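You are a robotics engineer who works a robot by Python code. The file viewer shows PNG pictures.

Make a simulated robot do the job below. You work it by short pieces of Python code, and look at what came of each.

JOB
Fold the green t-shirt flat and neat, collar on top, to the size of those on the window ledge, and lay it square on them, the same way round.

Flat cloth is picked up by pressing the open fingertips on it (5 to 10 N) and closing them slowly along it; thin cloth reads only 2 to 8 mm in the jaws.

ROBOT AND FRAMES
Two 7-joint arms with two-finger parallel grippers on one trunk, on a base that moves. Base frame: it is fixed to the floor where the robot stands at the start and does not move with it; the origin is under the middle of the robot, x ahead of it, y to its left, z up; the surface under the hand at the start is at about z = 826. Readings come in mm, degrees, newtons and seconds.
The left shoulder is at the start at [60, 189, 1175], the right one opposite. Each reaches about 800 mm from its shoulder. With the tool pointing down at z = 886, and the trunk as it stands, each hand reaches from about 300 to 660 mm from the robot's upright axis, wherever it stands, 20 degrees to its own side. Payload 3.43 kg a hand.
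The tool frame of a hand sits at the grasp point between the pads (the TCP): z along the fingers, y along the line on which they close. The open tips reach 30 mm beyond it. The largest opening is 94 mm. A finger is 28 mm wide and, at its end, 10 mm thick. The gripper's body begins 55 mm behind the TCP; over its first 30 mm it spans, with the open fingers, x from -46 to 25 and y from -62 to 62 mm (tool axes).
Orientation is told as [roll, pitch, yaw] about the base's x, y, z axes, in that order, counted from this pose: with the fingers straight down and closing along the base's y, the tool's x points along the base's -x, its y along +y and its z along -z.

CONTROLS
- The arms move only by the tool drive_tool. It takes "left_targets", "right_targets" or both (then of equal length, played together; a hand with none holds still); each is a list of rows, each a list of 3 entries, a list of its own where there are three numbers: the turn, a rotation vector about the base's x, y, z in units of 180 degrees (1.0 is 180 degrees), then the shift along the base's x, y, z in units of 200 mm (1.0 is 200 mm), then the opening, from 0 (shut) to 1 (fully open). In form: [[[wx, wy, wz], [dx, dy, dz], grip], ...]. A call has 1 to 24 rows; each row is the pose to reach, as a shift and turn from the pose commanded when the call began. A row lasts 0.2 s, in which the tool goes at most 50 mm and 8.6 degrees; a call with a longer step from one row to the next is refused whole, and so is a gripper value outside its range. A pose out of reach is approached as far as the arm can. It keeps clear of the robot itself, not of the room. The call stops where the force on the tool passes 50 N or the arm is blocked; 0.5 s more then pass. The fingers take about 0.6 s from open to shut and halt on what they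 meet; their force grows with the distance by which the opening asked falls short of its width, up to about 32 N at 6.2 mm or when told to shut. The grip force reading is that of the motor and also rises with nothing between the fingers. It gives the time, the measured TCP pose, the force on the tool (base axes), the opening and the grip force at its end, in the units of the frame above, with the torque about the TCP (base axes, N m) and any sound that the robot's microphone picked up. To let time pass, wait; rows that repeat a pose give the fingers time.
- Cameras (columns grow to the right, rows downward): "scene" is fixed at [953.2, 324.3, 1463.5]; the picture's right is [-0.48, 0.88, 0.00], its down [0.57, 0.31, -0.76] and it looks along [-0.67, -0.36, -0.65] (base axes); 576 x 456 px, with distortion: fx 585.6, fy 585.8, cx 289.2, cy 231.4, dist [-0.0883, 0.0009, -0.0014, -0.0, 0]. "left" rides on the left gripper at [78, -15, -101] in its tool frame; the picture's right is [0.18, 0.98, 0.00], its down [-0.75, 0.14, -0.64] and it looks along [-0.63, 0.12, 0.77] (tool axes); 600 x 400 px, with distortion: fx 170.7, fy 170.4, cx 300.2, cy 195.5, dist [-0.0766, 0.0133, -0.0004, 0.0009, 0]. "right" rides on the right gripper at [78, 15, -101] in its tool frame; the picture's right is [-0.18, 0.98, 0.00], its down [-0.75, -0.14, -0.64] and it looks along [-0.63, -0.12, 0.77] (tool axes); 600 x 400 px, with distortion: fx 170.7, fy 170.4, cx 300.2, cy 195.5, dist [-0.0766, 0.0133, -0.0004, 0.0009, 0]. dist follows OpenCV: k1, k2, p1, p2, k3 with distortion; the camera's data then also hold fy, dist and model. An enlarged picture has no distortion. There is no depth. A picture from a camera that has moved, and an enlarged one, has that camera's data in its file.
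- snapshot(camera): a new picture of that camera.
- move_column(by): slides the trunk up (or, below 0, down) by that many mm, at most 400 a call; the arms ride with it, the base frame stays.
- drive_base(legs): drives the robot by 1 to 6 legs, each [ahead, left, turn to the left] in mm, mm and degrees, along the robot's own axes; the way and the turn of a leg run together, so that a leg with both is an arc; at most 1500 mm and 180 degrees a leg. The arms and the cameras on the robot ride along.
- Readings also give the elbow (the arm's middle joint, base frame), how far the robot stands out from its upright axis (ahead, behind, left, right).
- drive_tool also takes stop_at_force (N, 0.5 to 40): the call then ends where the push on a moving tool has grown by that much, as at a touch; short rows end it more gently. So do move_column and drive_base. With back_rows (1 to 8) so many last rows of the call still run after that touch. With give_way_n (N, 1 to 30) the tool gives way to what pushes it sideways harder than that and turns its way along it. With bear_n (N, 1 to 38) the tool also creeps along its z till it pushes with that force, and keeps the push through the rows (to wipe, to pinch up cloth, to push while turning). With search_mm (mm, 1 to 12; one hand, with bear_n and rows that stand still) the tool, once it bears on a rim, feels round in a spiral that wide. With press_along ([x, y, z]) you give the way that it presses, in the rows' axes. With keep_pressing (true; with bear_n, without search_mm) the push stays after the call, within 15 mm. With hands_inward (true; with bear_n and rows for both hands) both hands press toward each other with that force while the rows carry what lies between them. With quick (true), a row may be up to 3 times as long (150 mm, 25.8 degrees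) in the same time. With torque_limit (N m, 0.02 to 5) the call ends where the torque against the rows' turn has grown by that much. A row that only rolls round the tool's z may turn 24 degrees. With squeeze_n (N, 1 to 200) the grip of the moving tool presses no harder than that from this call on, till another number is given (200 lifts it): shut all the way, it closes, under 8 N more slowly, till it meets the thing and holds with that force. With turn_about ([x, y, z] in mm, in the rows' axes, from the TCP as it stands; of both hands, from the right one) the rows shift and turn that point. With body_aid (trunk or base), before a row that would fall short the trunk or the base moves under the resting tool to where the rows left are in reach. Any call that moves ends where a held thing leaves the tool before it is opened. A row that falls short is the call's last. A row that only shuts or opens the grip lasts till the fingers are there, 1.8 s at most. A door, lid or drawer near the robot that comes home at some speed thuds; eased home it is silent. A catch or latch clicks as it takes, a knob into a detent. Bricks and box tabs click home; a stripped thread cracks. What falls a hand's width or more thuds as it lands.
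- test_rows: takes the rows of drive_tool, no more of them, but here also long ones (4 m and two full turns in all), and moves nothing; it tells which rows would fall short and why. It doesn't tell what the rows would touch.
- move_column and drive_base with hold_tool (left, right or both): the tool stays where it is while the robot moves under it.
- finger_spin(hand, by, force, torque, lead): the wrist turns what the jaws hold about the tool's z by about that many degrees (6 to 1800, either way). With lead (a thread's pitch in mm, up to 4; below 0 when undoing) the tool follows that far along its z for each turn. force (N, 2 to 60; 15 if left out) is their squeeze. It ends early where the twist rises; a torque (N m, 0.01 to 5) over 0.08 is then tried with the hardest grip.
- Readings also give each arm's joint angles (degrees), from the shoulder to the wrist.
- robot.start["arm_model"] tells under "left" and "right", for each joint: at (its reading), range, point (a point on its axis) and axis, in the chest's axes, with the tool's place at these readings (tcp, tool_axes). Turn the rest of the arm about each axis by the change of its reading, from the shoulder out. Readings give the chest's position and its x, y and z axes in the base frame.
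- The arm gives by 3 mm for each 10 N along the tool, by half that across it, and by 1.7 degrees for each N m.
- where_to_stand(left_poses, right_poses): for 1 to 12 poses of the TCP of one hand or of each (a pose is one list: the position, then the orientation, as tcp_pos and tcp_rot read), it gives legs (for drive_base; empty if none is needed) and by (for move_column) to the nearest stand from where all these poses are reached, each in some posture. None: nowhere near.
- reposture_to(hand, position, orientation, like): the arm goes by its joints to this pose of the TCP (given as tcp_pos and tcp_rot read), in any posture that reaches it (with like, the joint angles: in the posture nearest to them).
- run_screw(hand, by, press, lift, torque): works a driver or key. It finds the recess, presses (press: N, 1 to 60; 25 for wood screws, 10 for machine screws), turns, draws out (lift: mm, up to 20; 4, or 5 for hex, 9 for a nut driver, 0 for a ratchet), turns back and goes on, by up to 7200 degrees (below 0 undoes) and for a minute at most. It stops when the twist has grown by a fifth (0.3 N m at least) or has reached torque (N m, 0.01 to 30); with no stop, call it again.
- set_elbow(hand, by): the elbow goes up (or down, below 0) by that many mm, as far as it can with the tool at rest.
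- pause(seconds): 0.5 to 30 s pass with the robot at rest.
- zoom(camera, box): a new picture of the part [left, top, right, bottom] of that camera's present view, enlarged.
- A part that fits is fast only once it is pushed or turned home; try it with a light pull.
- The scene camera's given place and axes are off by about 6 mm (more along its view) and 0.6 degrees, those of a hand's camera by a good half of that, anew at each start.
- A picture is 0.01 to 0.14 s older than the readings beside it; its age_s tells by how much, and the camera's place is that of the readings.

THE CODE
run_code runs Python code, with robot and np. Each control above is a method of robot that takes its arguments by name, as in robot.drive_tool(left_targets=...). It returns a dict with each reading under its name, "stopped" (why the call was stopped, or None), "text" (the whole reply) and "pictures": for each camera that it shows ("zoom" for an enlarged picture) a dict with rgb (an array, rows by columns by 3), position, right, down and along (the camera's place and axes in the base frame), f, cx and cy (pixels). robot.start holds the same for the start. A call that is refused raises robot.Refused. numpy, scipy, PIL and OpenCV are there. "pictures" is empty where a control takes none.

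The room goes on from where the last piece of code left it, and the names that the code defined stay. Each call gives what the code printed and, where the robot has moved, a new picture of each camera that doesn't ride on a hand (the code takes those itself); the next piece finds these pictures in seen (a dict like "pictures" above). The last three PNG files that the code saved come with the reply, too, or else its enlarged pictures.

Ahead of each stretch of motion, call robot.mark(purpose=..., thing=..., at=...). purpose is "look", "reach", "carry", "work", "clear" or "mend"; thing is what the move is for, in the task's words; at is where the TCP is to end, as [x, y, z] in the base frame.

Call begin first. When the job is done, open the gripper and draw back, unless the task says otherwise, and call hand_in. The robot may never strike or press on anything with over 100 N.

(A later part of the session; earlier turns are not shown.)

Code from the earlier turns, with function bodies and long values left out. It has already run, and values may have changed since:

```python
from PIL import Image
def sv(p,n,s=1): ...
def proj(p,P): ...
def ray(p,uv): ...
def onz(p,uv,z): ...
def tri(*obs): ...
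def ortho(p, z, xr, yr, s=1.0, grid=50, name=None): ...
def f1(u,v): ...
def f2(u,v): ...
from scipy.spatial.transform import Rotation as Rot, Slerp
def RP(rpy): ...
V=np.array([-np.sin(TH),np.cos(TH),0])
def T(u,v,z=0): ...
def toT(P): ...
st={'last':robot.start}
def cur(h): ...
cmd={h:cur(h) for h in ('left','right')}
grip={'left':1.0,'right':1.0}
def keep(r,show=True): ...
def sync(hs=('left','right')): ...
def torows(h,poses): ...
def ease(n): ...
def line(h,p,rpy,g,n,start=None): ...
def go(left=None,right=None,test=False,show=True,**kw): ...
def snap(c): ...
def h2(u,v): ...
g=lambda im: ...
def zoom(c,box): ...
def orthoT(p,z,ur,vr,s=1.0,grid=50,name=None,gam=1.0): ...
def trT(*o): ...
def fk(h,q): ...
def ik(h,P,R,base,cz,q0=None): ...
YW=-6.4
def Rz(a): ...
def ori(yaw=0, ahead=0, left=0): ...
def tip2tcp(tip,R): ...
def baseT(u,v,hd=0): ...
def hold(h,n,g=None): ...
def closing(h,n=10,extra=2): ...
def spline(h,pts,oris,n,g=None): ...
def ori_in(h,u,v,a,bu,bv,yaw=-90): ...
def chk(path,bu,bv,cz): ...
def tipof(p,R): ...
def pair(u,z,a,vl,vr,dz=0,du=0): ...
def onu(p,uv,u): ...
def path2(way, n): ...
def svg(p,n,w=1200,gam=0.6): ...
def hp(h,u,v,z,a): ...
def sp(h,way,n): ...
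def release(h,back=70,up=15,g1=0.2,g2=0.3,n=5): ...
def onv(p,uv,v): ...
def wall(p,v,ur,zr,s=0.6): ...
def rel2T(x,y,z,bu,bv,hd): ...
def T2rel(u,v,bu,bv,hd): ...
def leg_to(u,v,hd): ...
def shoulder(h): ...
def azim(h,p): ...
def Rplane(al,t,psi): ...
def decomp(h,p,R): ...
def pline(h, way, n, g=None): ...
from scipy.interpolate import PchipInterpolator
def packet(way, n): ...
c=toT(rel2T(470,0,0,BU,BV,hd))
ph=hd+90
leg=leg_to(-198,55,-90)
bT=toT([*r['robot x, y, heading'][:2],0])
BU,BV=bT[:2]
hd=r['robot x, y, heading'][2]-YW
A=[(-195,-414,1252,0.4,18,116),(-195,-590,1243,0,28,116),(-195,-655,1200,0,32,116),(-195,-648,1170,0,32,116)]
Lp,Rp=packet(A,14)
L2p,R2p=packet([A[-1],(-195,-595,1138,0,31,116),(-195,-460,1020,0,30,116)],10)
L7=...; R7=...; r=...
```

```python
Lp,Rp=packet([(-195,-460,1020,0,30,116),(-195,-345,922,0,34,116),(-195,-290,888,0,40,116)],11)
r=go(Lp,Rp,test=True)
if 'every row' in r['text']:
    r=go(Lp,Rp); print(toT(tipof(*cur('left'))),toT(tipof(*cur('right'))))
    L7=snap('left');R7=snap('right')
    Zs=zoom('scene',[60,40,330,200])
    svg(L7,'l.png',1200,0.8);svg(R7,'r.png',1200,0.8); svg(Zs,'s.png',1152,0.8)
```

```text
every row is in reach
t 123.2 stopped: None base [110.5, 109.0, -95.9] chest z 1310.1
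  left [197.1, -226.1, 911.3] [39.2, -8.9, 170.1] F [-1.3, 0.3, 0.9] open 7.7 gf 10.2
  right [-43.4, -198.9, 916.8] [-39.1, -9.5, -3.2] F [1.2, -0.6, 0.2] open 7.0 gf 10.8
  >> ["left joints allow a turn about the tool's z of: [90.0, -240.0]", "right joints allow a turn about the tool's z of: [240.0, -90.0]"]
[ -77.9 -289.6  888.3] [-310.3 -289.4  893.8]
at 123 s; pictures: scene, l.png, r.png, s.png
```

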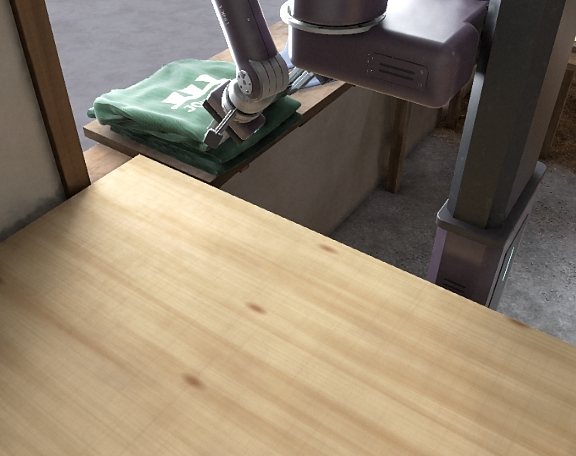

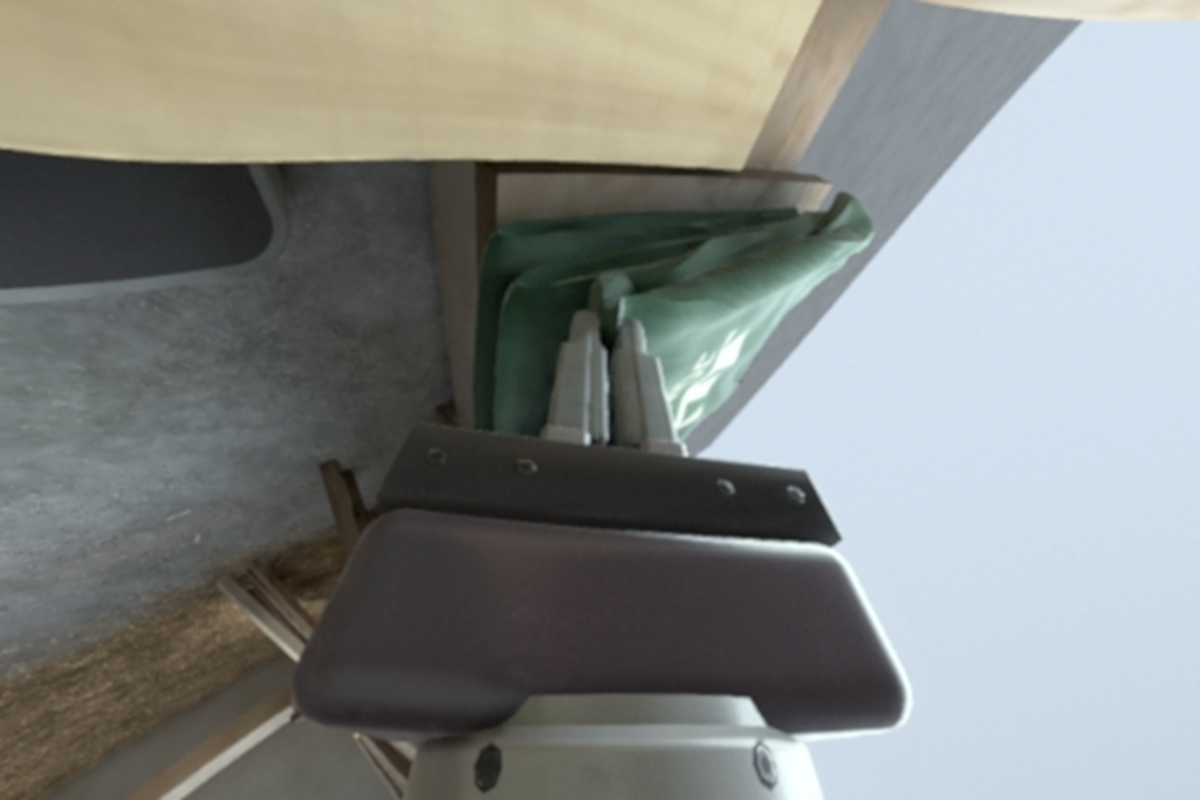

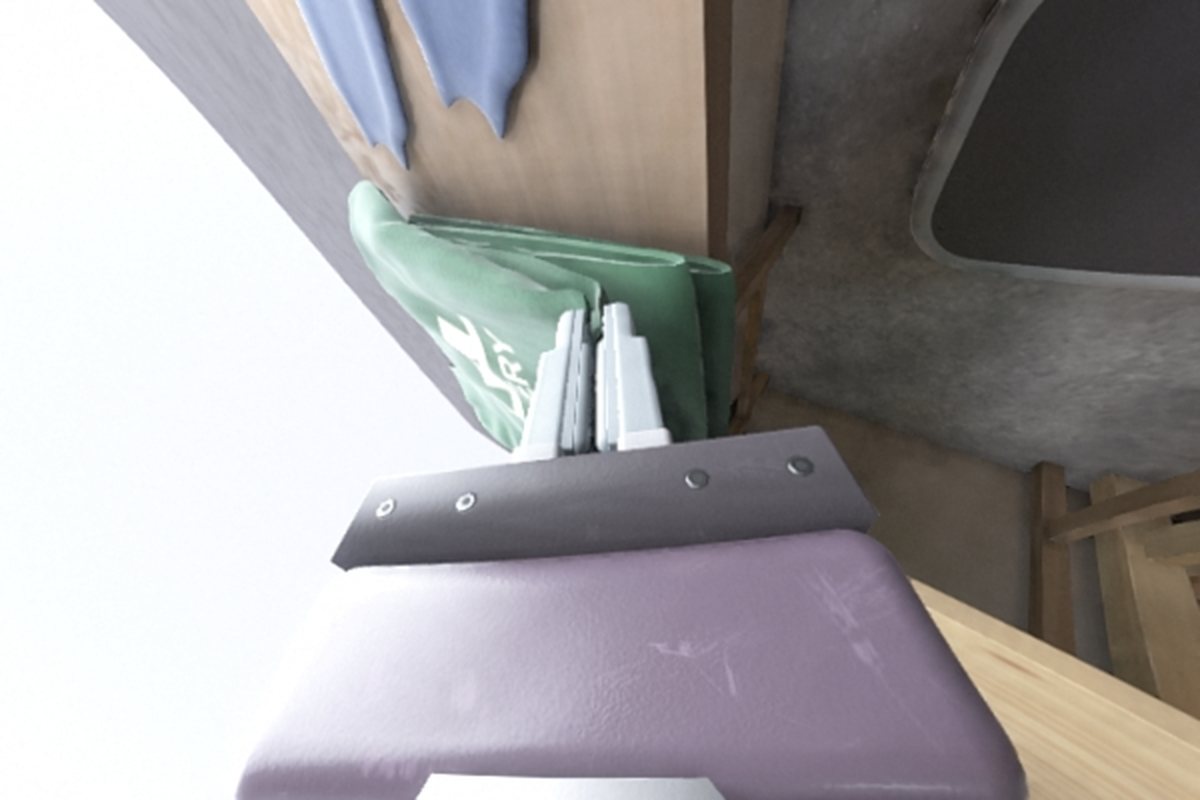

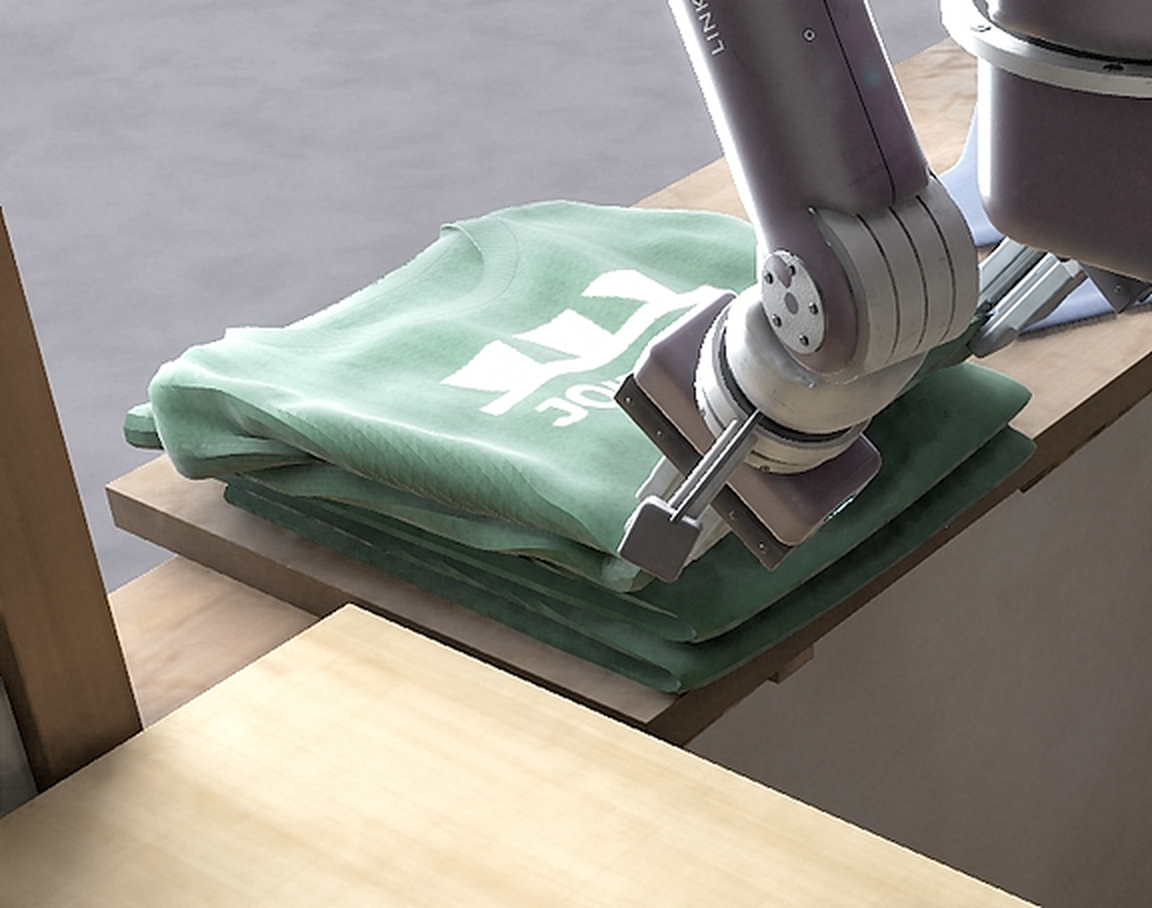

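```python
Za=zoom('scene',[80,70,180,150]); svg(Za,'z1.png',1152,0.8)
Zb=zoom('left',[290,70,460,200]); svg(Zb,'z2.png',1200,0.7)
Zc=zoom('right',[150,70,330,230]); svg(Zc,'z3.png',1200,0.9)
```

```text
at 126 s; pictures: z1.png, z2.png, z3.png
```

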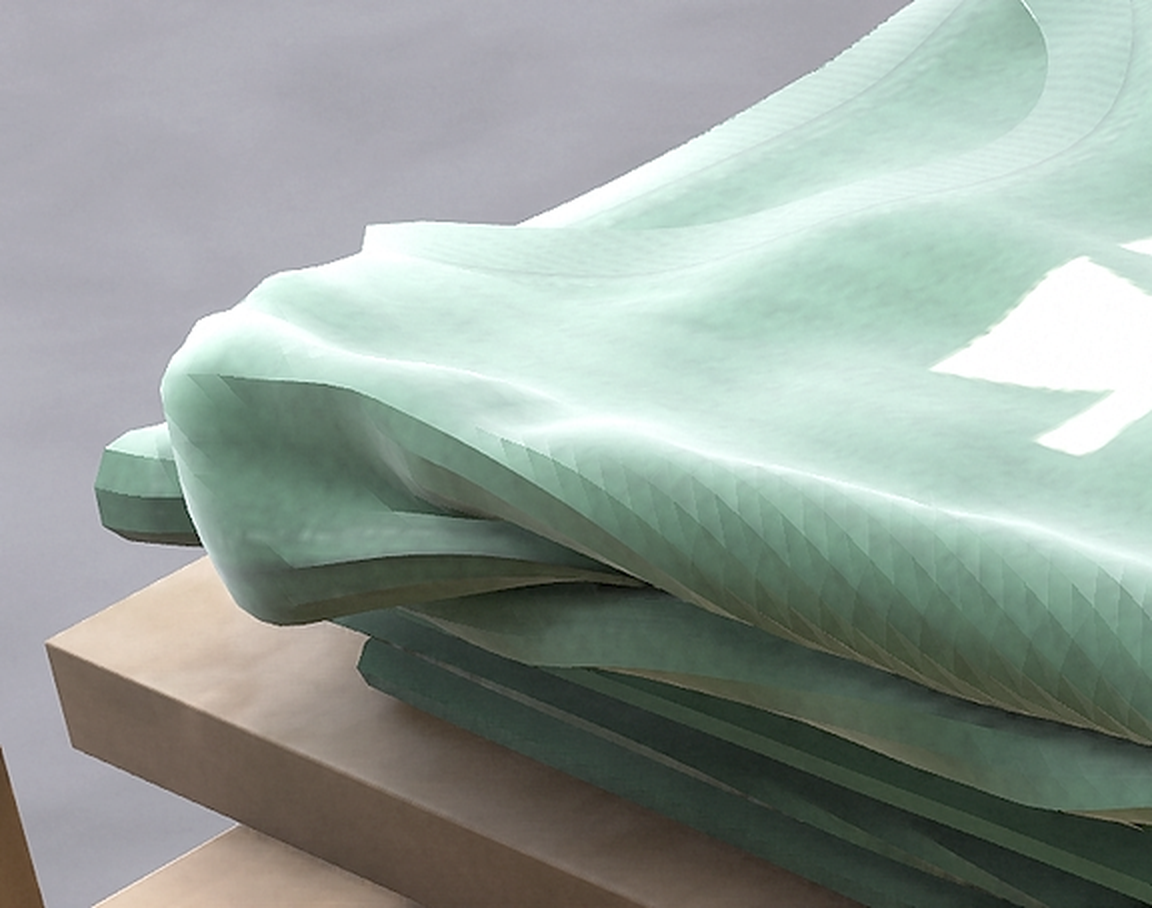

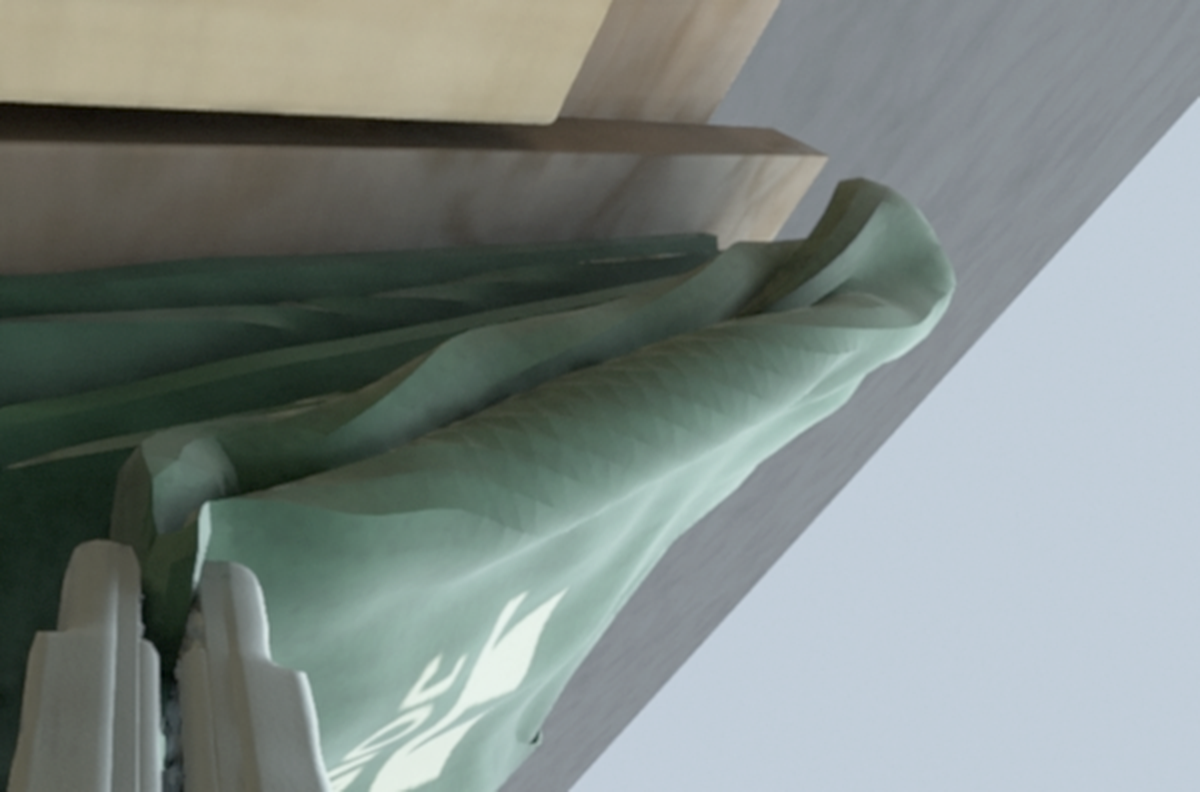

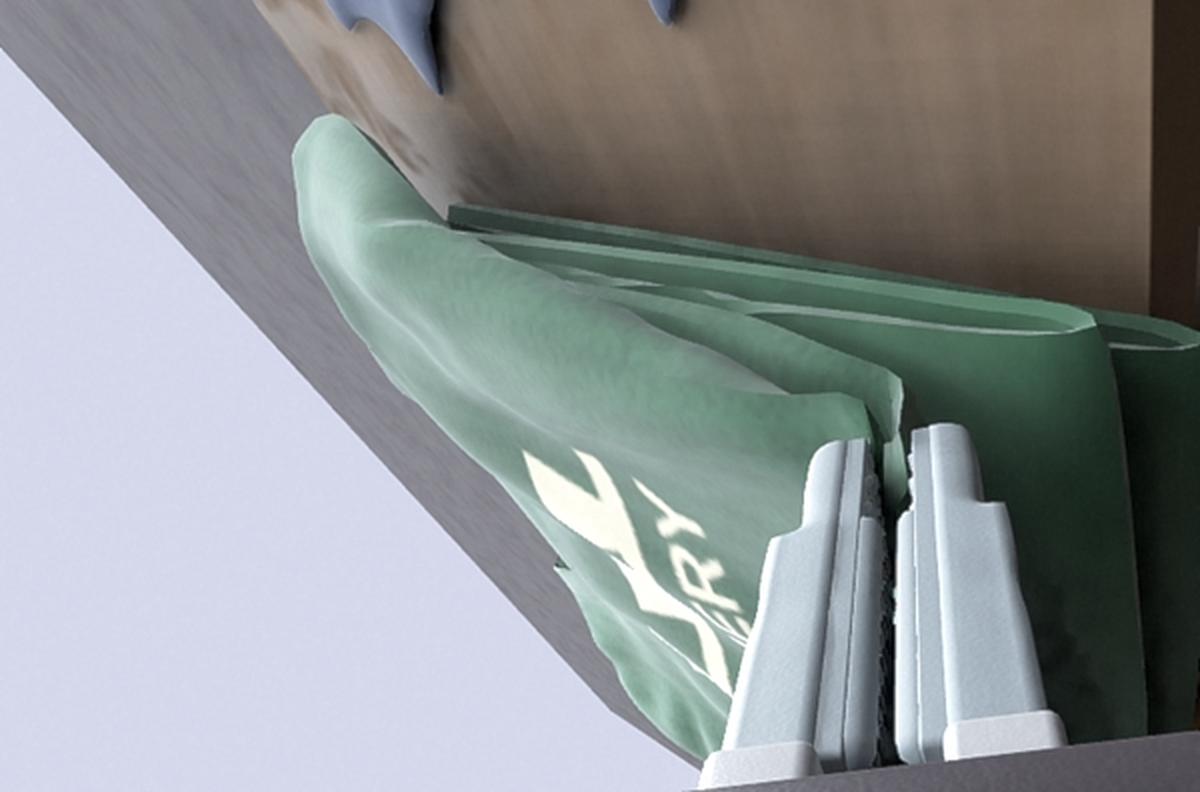

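```python
def px(p,u,v,w): s=w/p['rgb'].shape[1]; return ((u+.5)/s-.5,(v+.5)/s-.5)
print('ledge corner',trT((Za,px(Za,46,643,1152)),(Zb,px(Zb,826,156,1200))))
print('L low',trT((Za,px(Za,270,622,1152)),(Zb,px(Zb,862,179,1200))))
print('L top',trT((Za,px(Za,170,370,1152)),(Zb,px(Zb,955,280,1200))))
print('R collar tip',trT((Zs,px(Zs,441,226,1152)),(Zb,px(Zb,538,738,1200))))
print('L collar tip',trT((Za,px(Za,367,226,1152)),(Zc,px(Zc,555,567,1200))))
print('logo bar L end',trT((Za,px(Za,1036,442,1152)),(Zb,px(Zb,520,596,1200))))
print('logo L top',trT((Za,px(Za,930,371,1152)),(Zb,px(Zb,566,589,1200))))
print('logo R top',trT((Zs,px(Zs,637,270,1152)),(Zc,px(Zc,524,450,1200))))
print('R corner',trT((Zs,px(Zs,560,201,1152)),(Zc,px(Zc,293,160,1200))))
print('stack R hem corner',[toT(onz(Zc,px(Zc,450,207,1200),z)) for z in (825,835)])
print('R corner low',[toT(onz(Zc,px(Zc,330,115,1200),z)) for z in (845,860,875)])
print('peep',[onu(Za,px(Za,96,490,1152),u) for u in (-60,-80,-100,-120)])
orthoT(Zs,880,(-420,30),(-700,-200),2,50,'a.png')
```

```text
ledge corner (array([ -37.1, -651.6,  813.5]), array([0.8, 0.8]))
L low (array([ -26. , -560.8,  855.4]), array([2.4, 2.4]))
L top (array([ -42.8, -597.4,  887.1]), array([1.1, 1.1]))
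R collar tip (array([-292. , -642.8,  866.5]), array([6.5, 6.5]))
L collar tip (array([-123.8, -640. ,  872.7]), array([3., 3.]))
logo bar L end (array([-133.4, -463.4,  875.3]), array([3.3, 3.3]))
logo L top (array([-143.1, -500.7,  874.3]), array([3.1, 3.1]))
logo R top (array([-270.4, -482. ,  890.2]), array([1.7, 1.7]))
R corner (array([-354.9, -617.6,  858.9]), array([2.3, 2.3]))
stack R hem corner [array([-322.4, -584.2,  825. ]), array([-328.1, -558.2,  835. ])]
R corner low [array([-365.1, -582.9,  845. ]), array([-370.1, -537.9,  860. ]), array([-375., -493.,  875.])]
peep [array([ -60. , -657.1,  834.1]), array([ -80. , -687.1,  815.6]), array([-100. , -717.2,  797. ]), array([-120. , -747.2,  778.4])]
at 126 s; pictures: a.png
```

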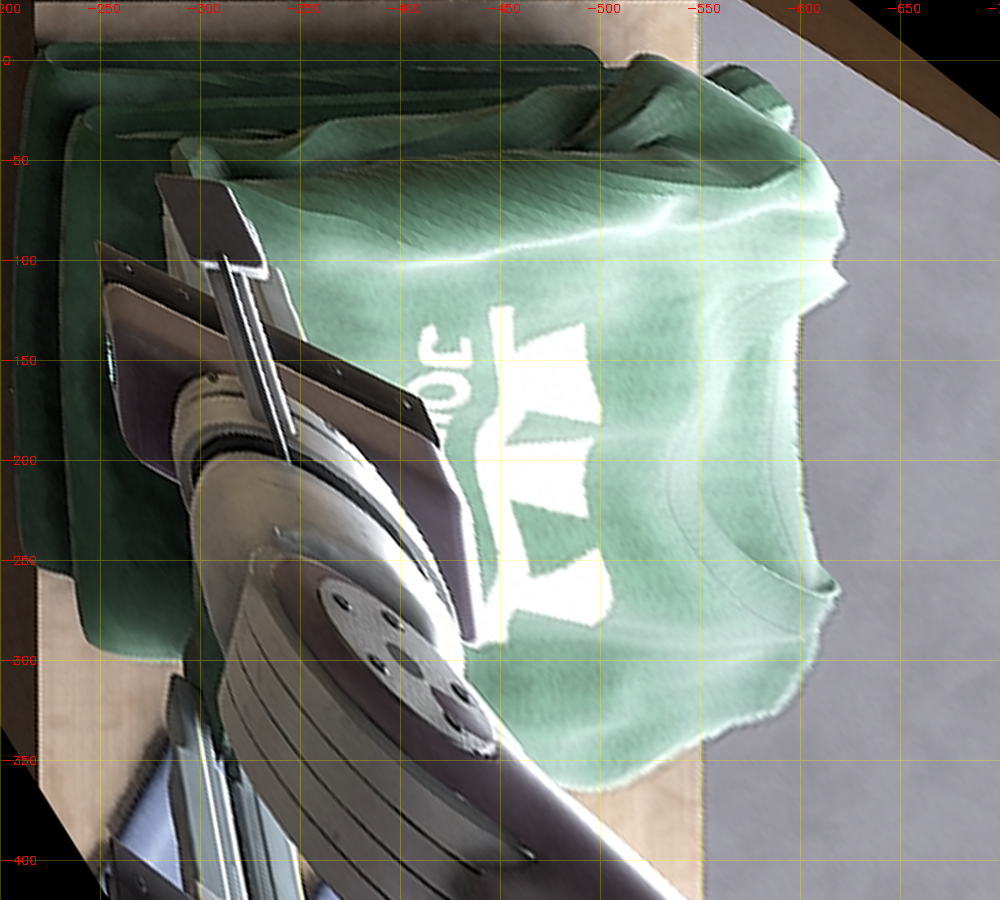

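```python
Lp,Rp=packet([(-195,-290,888,0,40,116),(-195,-284,880,0,45,116)],3)
robot.mark(purpose='carry',thing='folded green t-shirt',at=[float(x) for x in Lp[-1][0]])
r=go(Lp,Rp)
robot.mark(purpose='clear',thing='folded green t-shirt',at=[float(x) for x in Lp[-1][0]+35*V+[0,0,70]])
r=go(release('left',50,35,0.24,0.35),release('right',50,35,0.24,0.35))
print(toT(tipof(*cur('left'))),toT(tipof(*cur('right'))))
L7=snap('left');R7=snap('right')
Zs=zoom('scene',[60,40,330,200])
svg(L7,'l.png',1200,0.8);svg(R7,'r.png',1200,0.8); svg(Zs,'s.png',1152,0.8)
```

```text
t 126.5 stopped: None base [110.5, 109.0, -95.9] chest z 1310.1
  left [198.9, -218.3, 902.0] [44.0, -10.3, 169.3] F [-1.3, -0.6, 1.7] open 7.8 gf 10.3
  right [-42.8, -190.4, 906.7] [-44.1, -10.8, -2.3] F [1.1, -0.5, 0.3] open 7.0 gf 10.9
  >> ["left joints allow a turn about the tool's z of: [90.0, -240.0]", "right joints allow a turn about the tool's z of: [240.0, -90.0]"]
t 133.6 stopped: stopped in row 4 (right hand): the arm was blocked (arm near the robot's body); the commanded pose is now the measured one base [110.5, 109.0, -95.9] chest z 1310.4
  left [201.1, -212.2, 912.6] [44.3, -10.0, 169.2] F [-0.2, 0.0, 0.6] open 26.9 gf 0.1
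  right [-43.8, -184.4, 918.4] [-44.0, -10.8, -2.0] F [0.2, 0.2, 0.5] open 26.9 gf 0.0
  >> ["left hand out of reach, approached as far as the arm can: row 4 (row 4: the arm would meet the robot's body; short by 19.0 mm and 0.0 degrees)", "right hand out of reach, approached as far as the arm can: row 4 (row 4: the arm would meet the robot's body; short by 19.0 mm and 0.0 degrees)", "left joints allow a turn about the tool's z of: [90.0, -240.0]", "right joints allow a turn about the tool's z of: [240.0, -90.0]", 'stops so far: 1', "stopped in row 4 (right hand): the arm was blocked (arm near the robot's body); the commanded pose is now the measured one"]
[ -76.1 -277.3  891.5] [-311.6 -276.8  897.2]
at 134 s; pictures: scene, l.png, r.png, s.png
```

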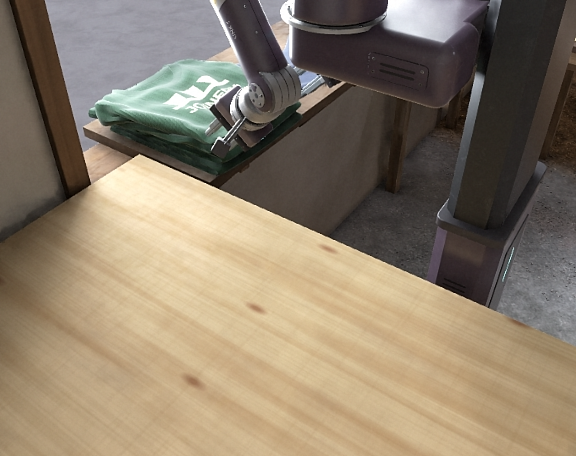

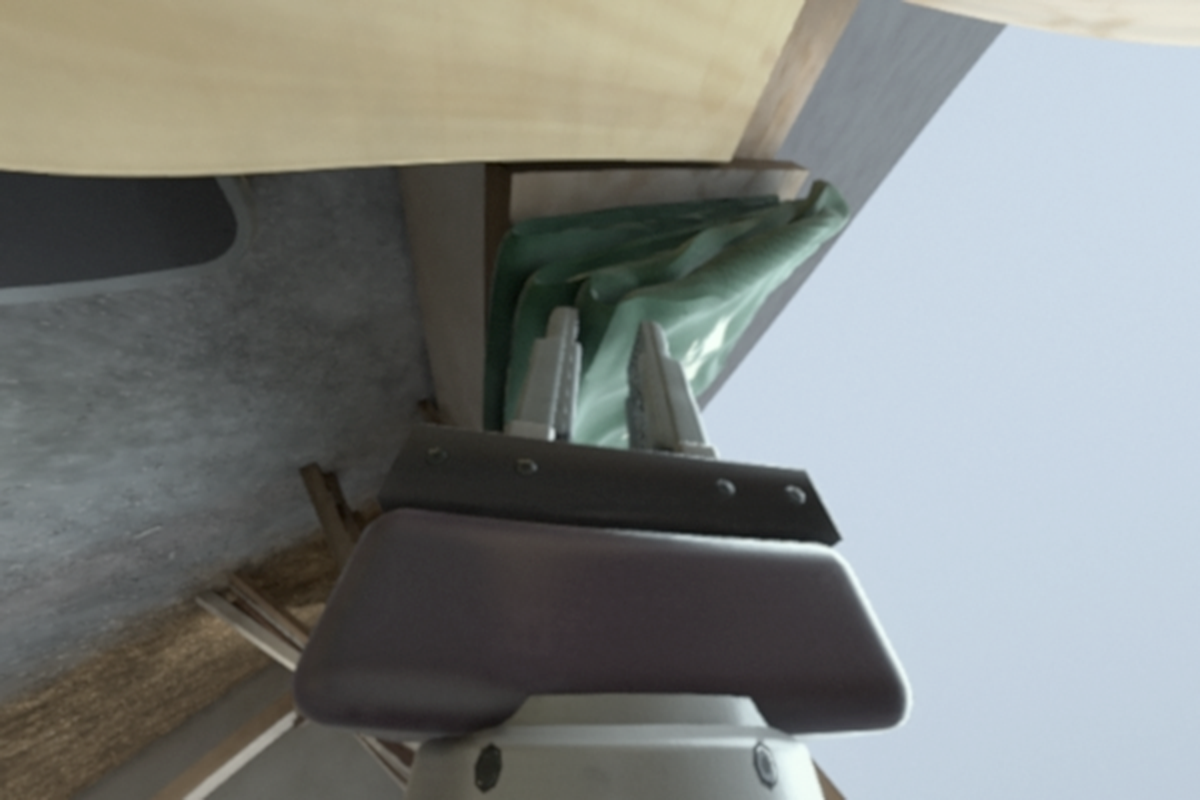

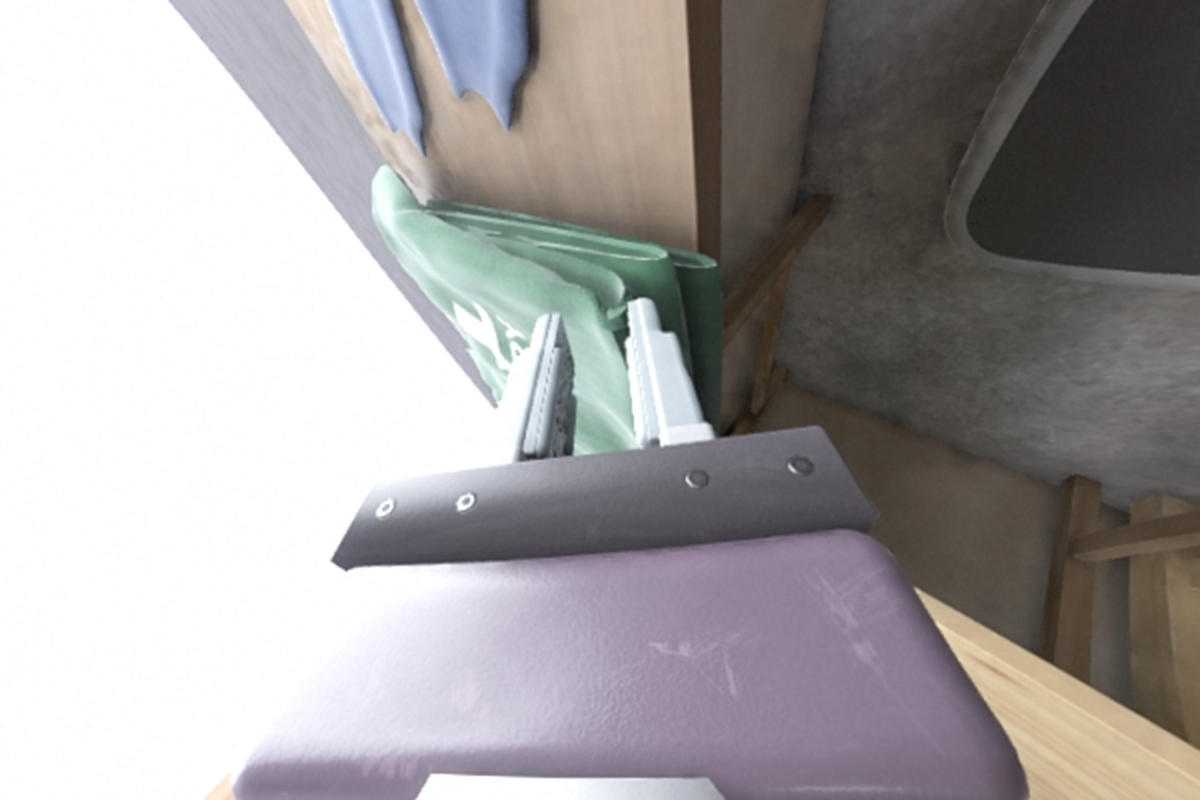

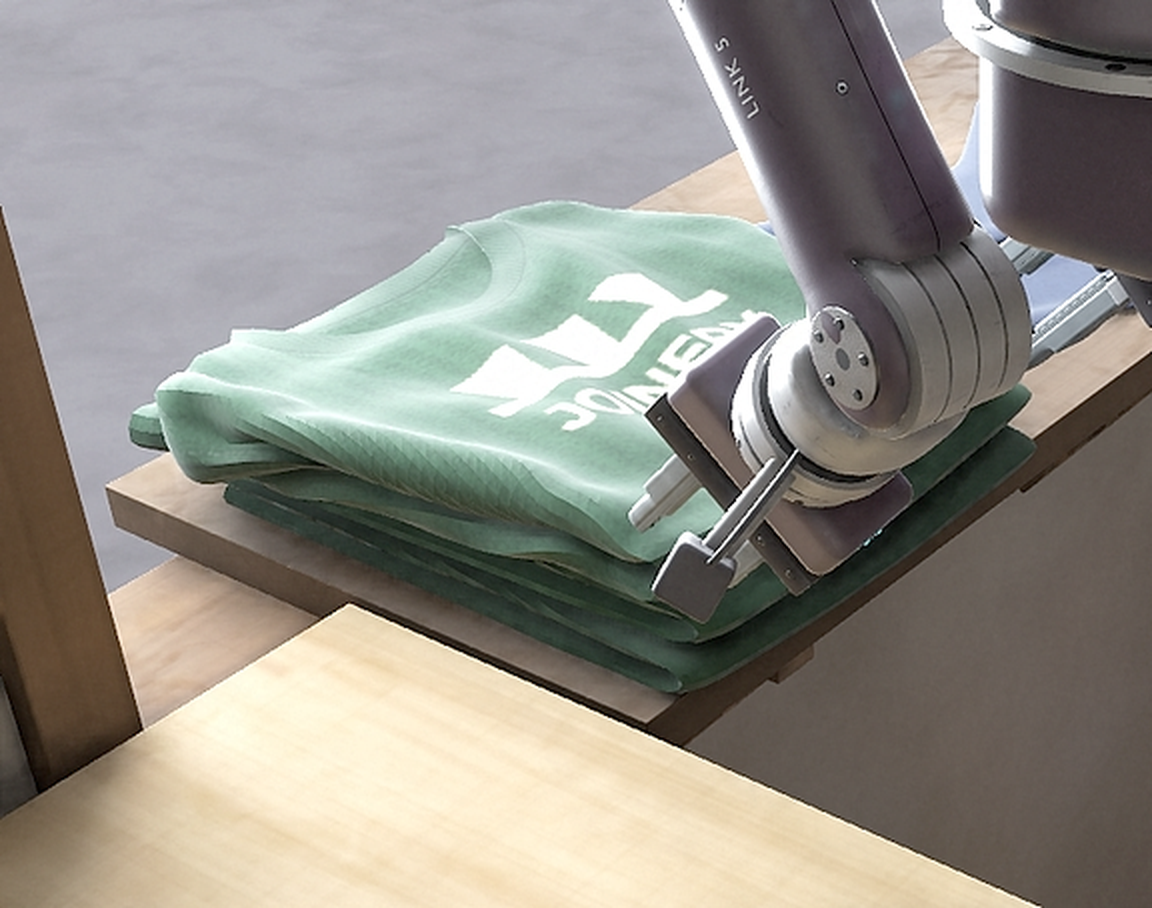

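```python
sync(); grip['left']=grip['right']=0.29
def tw(h,u,v,z,t,psi):
    tip=T(u,v,z); R=Rplane(azim(h,tip),t,psi); return (tip2tcp(tip,R),t,psi)
Lp=pline('left',[tw('left',-76,-285,935,36,YW-184),tw('left',-72,-470,1030,12,YW-90)],18,0.5)
Rp=pline('right',[tw('right',-312,-285,940,36,YW+4),tw('right',-330,-470,1035,12,YW-90)],18,0.5)
r=go(Lp,Rp,test=True)
if 'every row' in r['text']:
    robot.mark(purpose='mend',thing='green t-shirt shoulders',at=[float(x) for x in T(-70,-585,910)])
    r=go(Lp,Rp)
    L8=snap('left');R8=snap('right')
    Zs=zoom('scene',[60,40,330,200])
    svg(L8,'l.png',1200,0.9);svg(R8,'r.png',1200,1.1); svg(Zs,'s.png',1152,0.9)
```

```text
right hand would fall short: row 2, 3, 4, 5, 6, 7, 8, 9, 10, 11, 12, 13, 14 (row 2: the arm would meet the robot's body; short by 20.0 mm and 4.0 degrees; another posture of the arm reaches the last pose; with body_aid the robot looks for a place from which the rows are in reach)
at 134 s; pictures: scene
```

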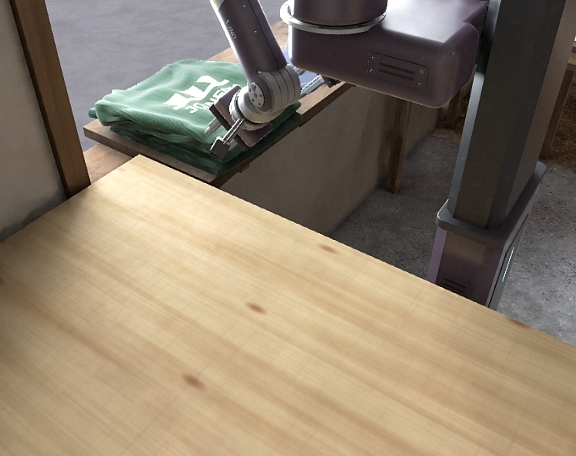

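```python
def seq(h,parts,g=None):
    c0=cmd[h]; g0=grip[h]; out=[]
    for way,n in parts:
        out+=pline(h,way,n,g); cmd[h]=out[-1][:2]; grip[h]=out[-1][2]
    cmd[h]=c0; grip[h]=g0; return out
Lp=seq('left',[([tw('left',-76,-279,922,27,YW-184)],4),([tw('left',-72,-470,1030,12,YW-90)],16)],0.29)
Rp=seq('right',[([tw('right',-312,-279,927,27,YW+4)],4),([tw('right',-330,-470,1035,12,YW-90)],16)],0.29)
Lp=[(p,R,0.29+0.21*max(0,(i-4)/15)) for i,(p,R,_) in enumerate(Lp)]; Rp=[(p,R,0.29+0.21*max(0,(i-4)/15)) for i,(p,R,_) in enumerate(Rp)]
r=go(Lp,Rp,test=True)
if 'every row' in r['text']:
    robot.mark(purpose='mend',thing='green t-shirt shoulders',at=[float(x) for x in T(-70,-585,910)])
    r=go(Lp,Rp)
    L8=snap('left');R8=snap('right')
    Zs=zoom('scene',[60,40,330,200])
    svg(L8,'l.png',1200,0.9);svg(R8,'r.png',1200,1.1); svg(Zs,'s.png',1152,0.9)
```

```text
every row is in reach
t 138.4 stopped: None base [110.5, 109.0, -95.9] chest z 1310.2
  left [177.6, -419.2, 1059.5] [-1.7, -11.8, -96.3] F [-0.2, 0.7, 0.3] open 45.9 gf 0.1
  right [-80.8, -390.2, 1064.4] [1.6, -11.8, -96.5] F [-0.1, 0.5, 0.3] open 47.4 gf 0.0
  >> ["left joints allow a turn about the tool's z of: [180.0, -160.0]", "right joints allow a turn about the tool's z of: [160.0, -180.0]", 'stops so far: 1']
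at 138 s; pictures: scene, l.png, r.png, s.png
```

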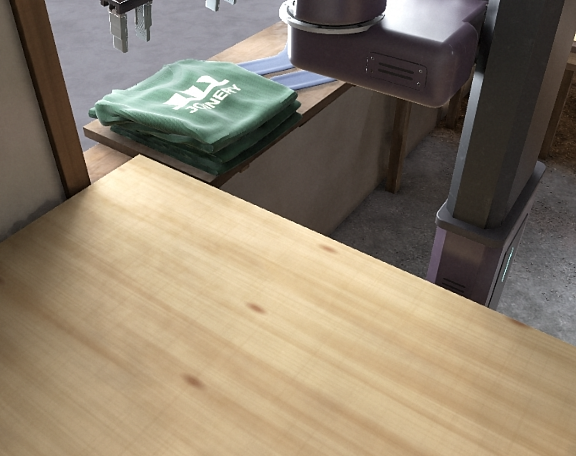

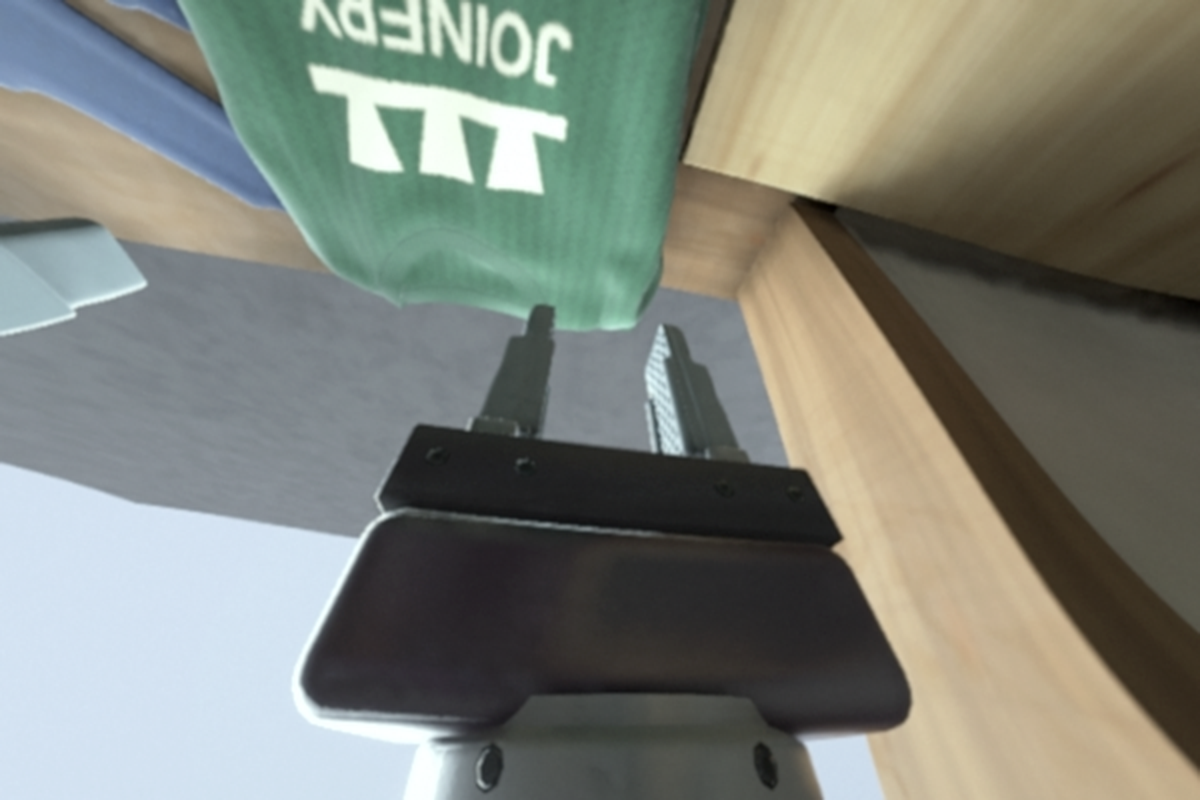

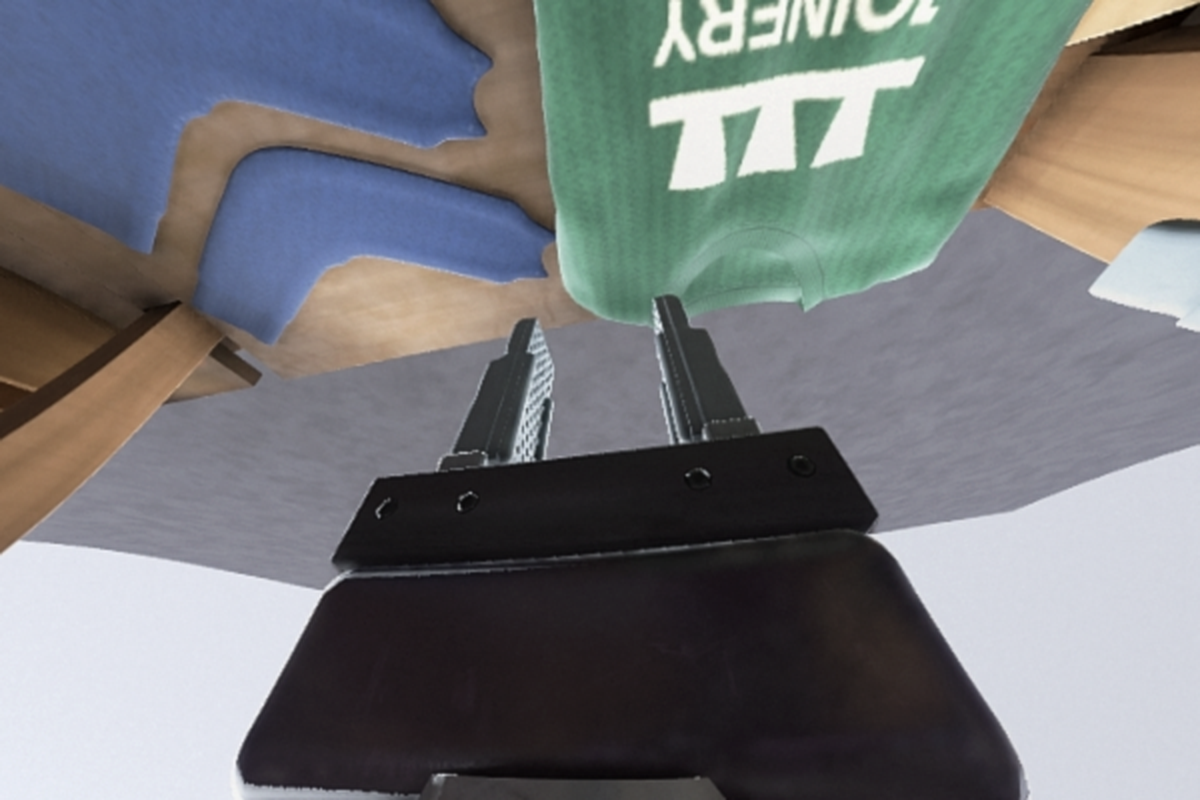

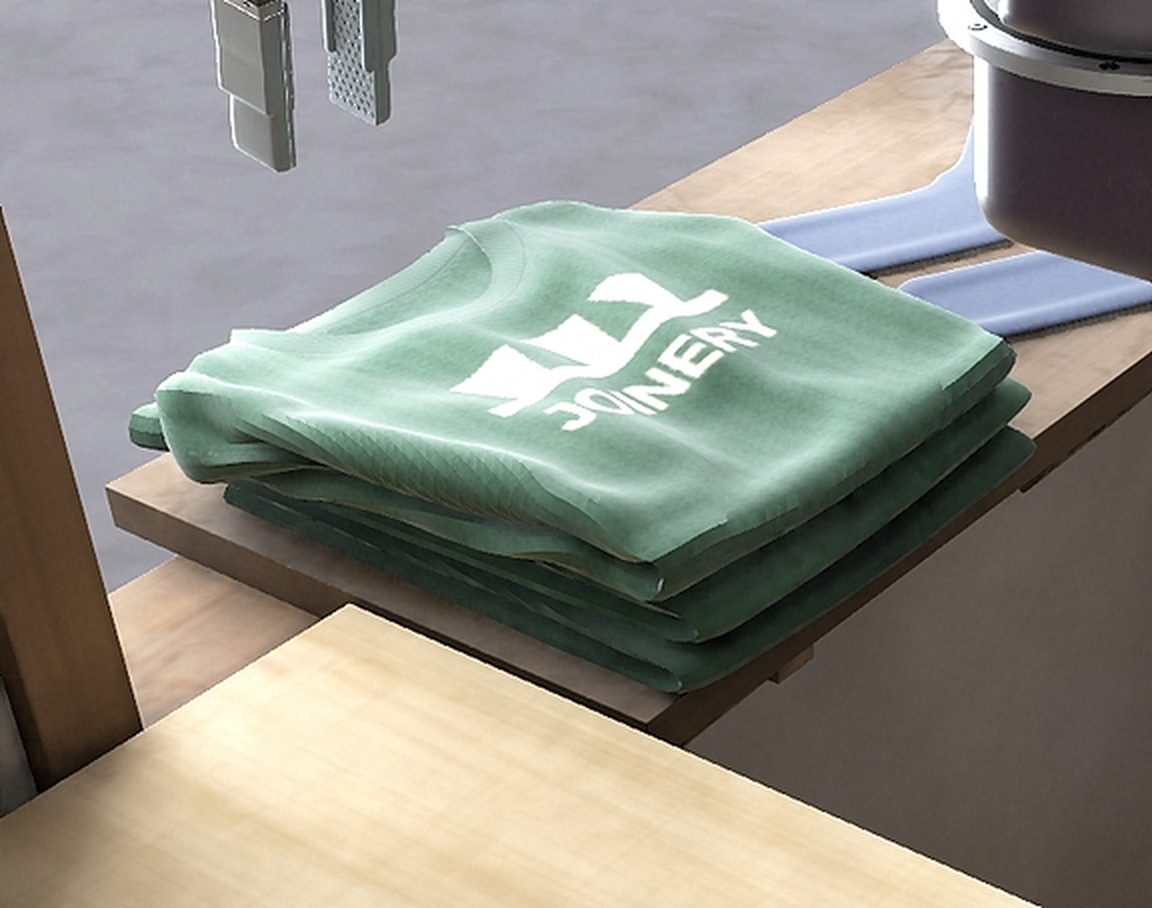

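```python
ZL=zoom('left',[60,0,380,190]); ZR=zoom('right',[240,0,560,190])
Image.fromarray(np.hstack([orthoT(p,878,(-420,20),(-680,-360),1.9,20,None,1.0) for p in (ZL,ZR)])).save('a.png')
orthoT(Zs,878,(-420,20),(-700,-220),2.2,20,'b.png')
for n,a,b in [('bar R',(308,68),(651,100)),('bar L',(566,119),(922,57)),('logo R top',(351,163),(669,190)),('logo L top',(543,193),(863,155)),('mid top',(472,183),(738,174)),('neck front',(470,247),(752,252))]:
    print(n,trT((L8,h2(*a)),(R8,h2(*b))))
print('tipR',trT((L8,h2(400,305)),(Zs,px(Zs,446,227,1152))),'tipL',trT((R8,h2(806,311)),(Zs,px(Zs,232,330,1152))))
print('L top corner',trT((L8,h2(633,328)),(Zs,px(Zs,200,352,1152)),(R8,h2(928,268))))
```

```text
bar R (array([-278.4, -423.7,  875.4]), array([3.2, 3.2]))
bar L (array([-112.5, -424.8,  884.4]), array([1.3, 1.3]))
logo R top (array([-269.3, -479.4,  876.3]), array([0.7, 0.7]))
logo L top (array([-125. , -476.8,  878.7]), array([0.3, 0.3]))
mid top (array([-197.2, -499.8,  823.2]), array([2., 2.]))
neck front (array([-191.9, -548. ,  862. ]), array([5.1, 5.1]))
tipR (array([-260.3, -608.8,  882.7]), array([2.5, 2.5])) tipL (array([-122.3, -633.1,  870.6]), array([0.9, 0.9]))
L top corner (array([ -43.8, -563.9,  909.8]), array([8.8, 4.8, 6.3]))
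at 138 s; pictures: a.png, b.png
```

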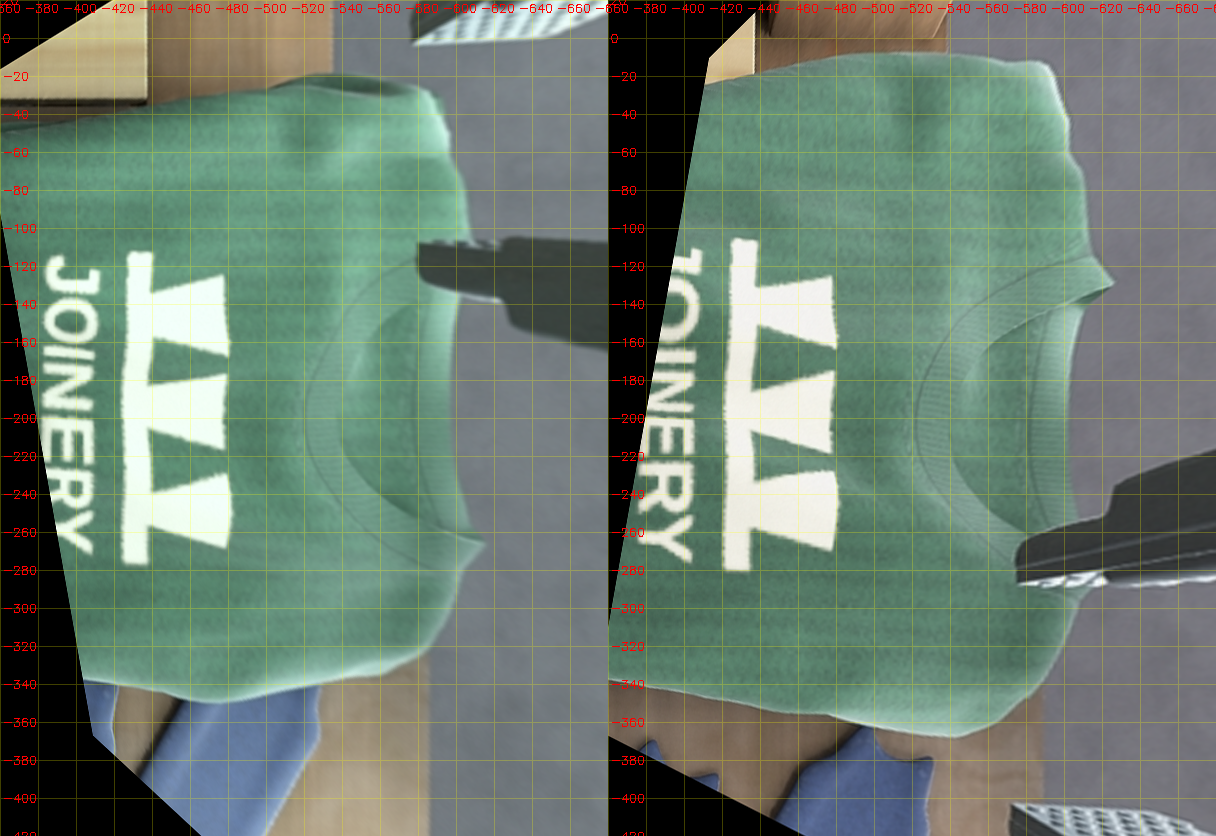

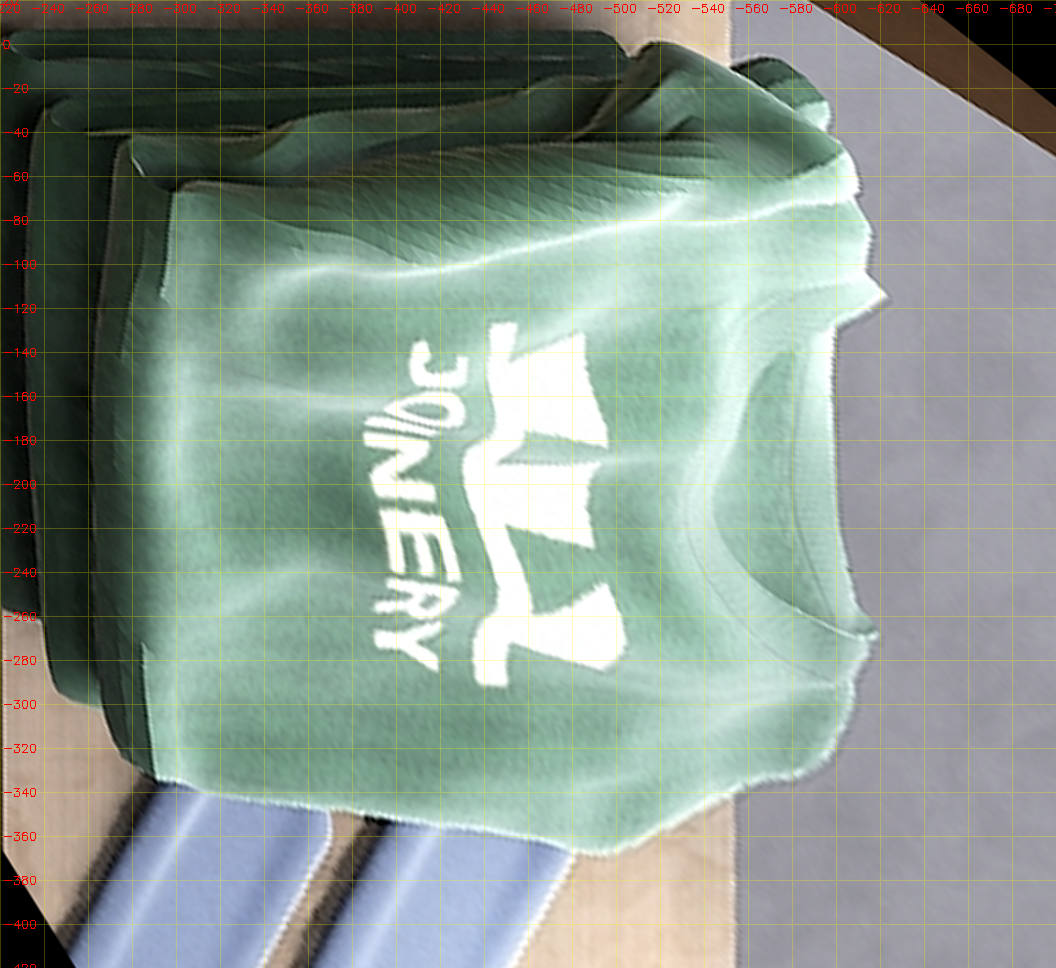

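```python
def oriW(t,lean=0,yaw=0): return Rz(YW-90+yaw)*Rot.from_euler('x',lean,degrees=True)*Rot.from_euler('y',-t,degrees=True)
def to(h,u,v,z,R,g,n): return line(h,tip2tcp(T(u,v,z),R),R,g,n)
RLw=oriW(15,-2); RRw=oriW(15,10)
Lp=to('left',-63,-580,905,RLw,0.52,7); Rp=to('right',-330,-588,898,RRw,0.40,7)
r=go(Lp,Rp,test=True)
if 'every row' in r['text']:
    r=go(Lp,Rp); print(r['left_joint angles'],r['right_joint angles'])
    Zs=zoom('scene',[80,30,240,150])
    Za=zoom('left',[180,60,420,220]); Zb=zoom('right',[180,60,420,220])
    svg(Za,'l.png',1200,1.1);svg(Zb,'r.png',1200,1.1); svg(Zs,'s.png',1152,1.0)
```

```text
every row is in reach
t 140.3 stopped: None base [110.5, 109.0, -95.9] chest z 1310.2
  left [175.1, -527.0, 934.2] [-2.0, -14.6, -95.7] F [-0.1, 0.7, 0.7] open 49.0 gf 0.0
  right [-97.9, -504.9, 926.7] [10.1, -14.6, -98.9] F [0.4, 0.4, -0.1] open 39.4 gf 0.1
  >> ["left joints allow a turn about the tool's z of: [170.0, -170.0]", "right joints allow a turn about the tool's z of: [180.0, -160.0]", 'stops so far: 1']
[-5.8, 78.2, 7.2, 55.2, 1.2, 24.5, 4.7] [-1.2, 80.7, 6.6, 52.9, 21.0, 25.9, -14.8]
at 140 s; pictures: scene, l.png, r.png, s.png
```

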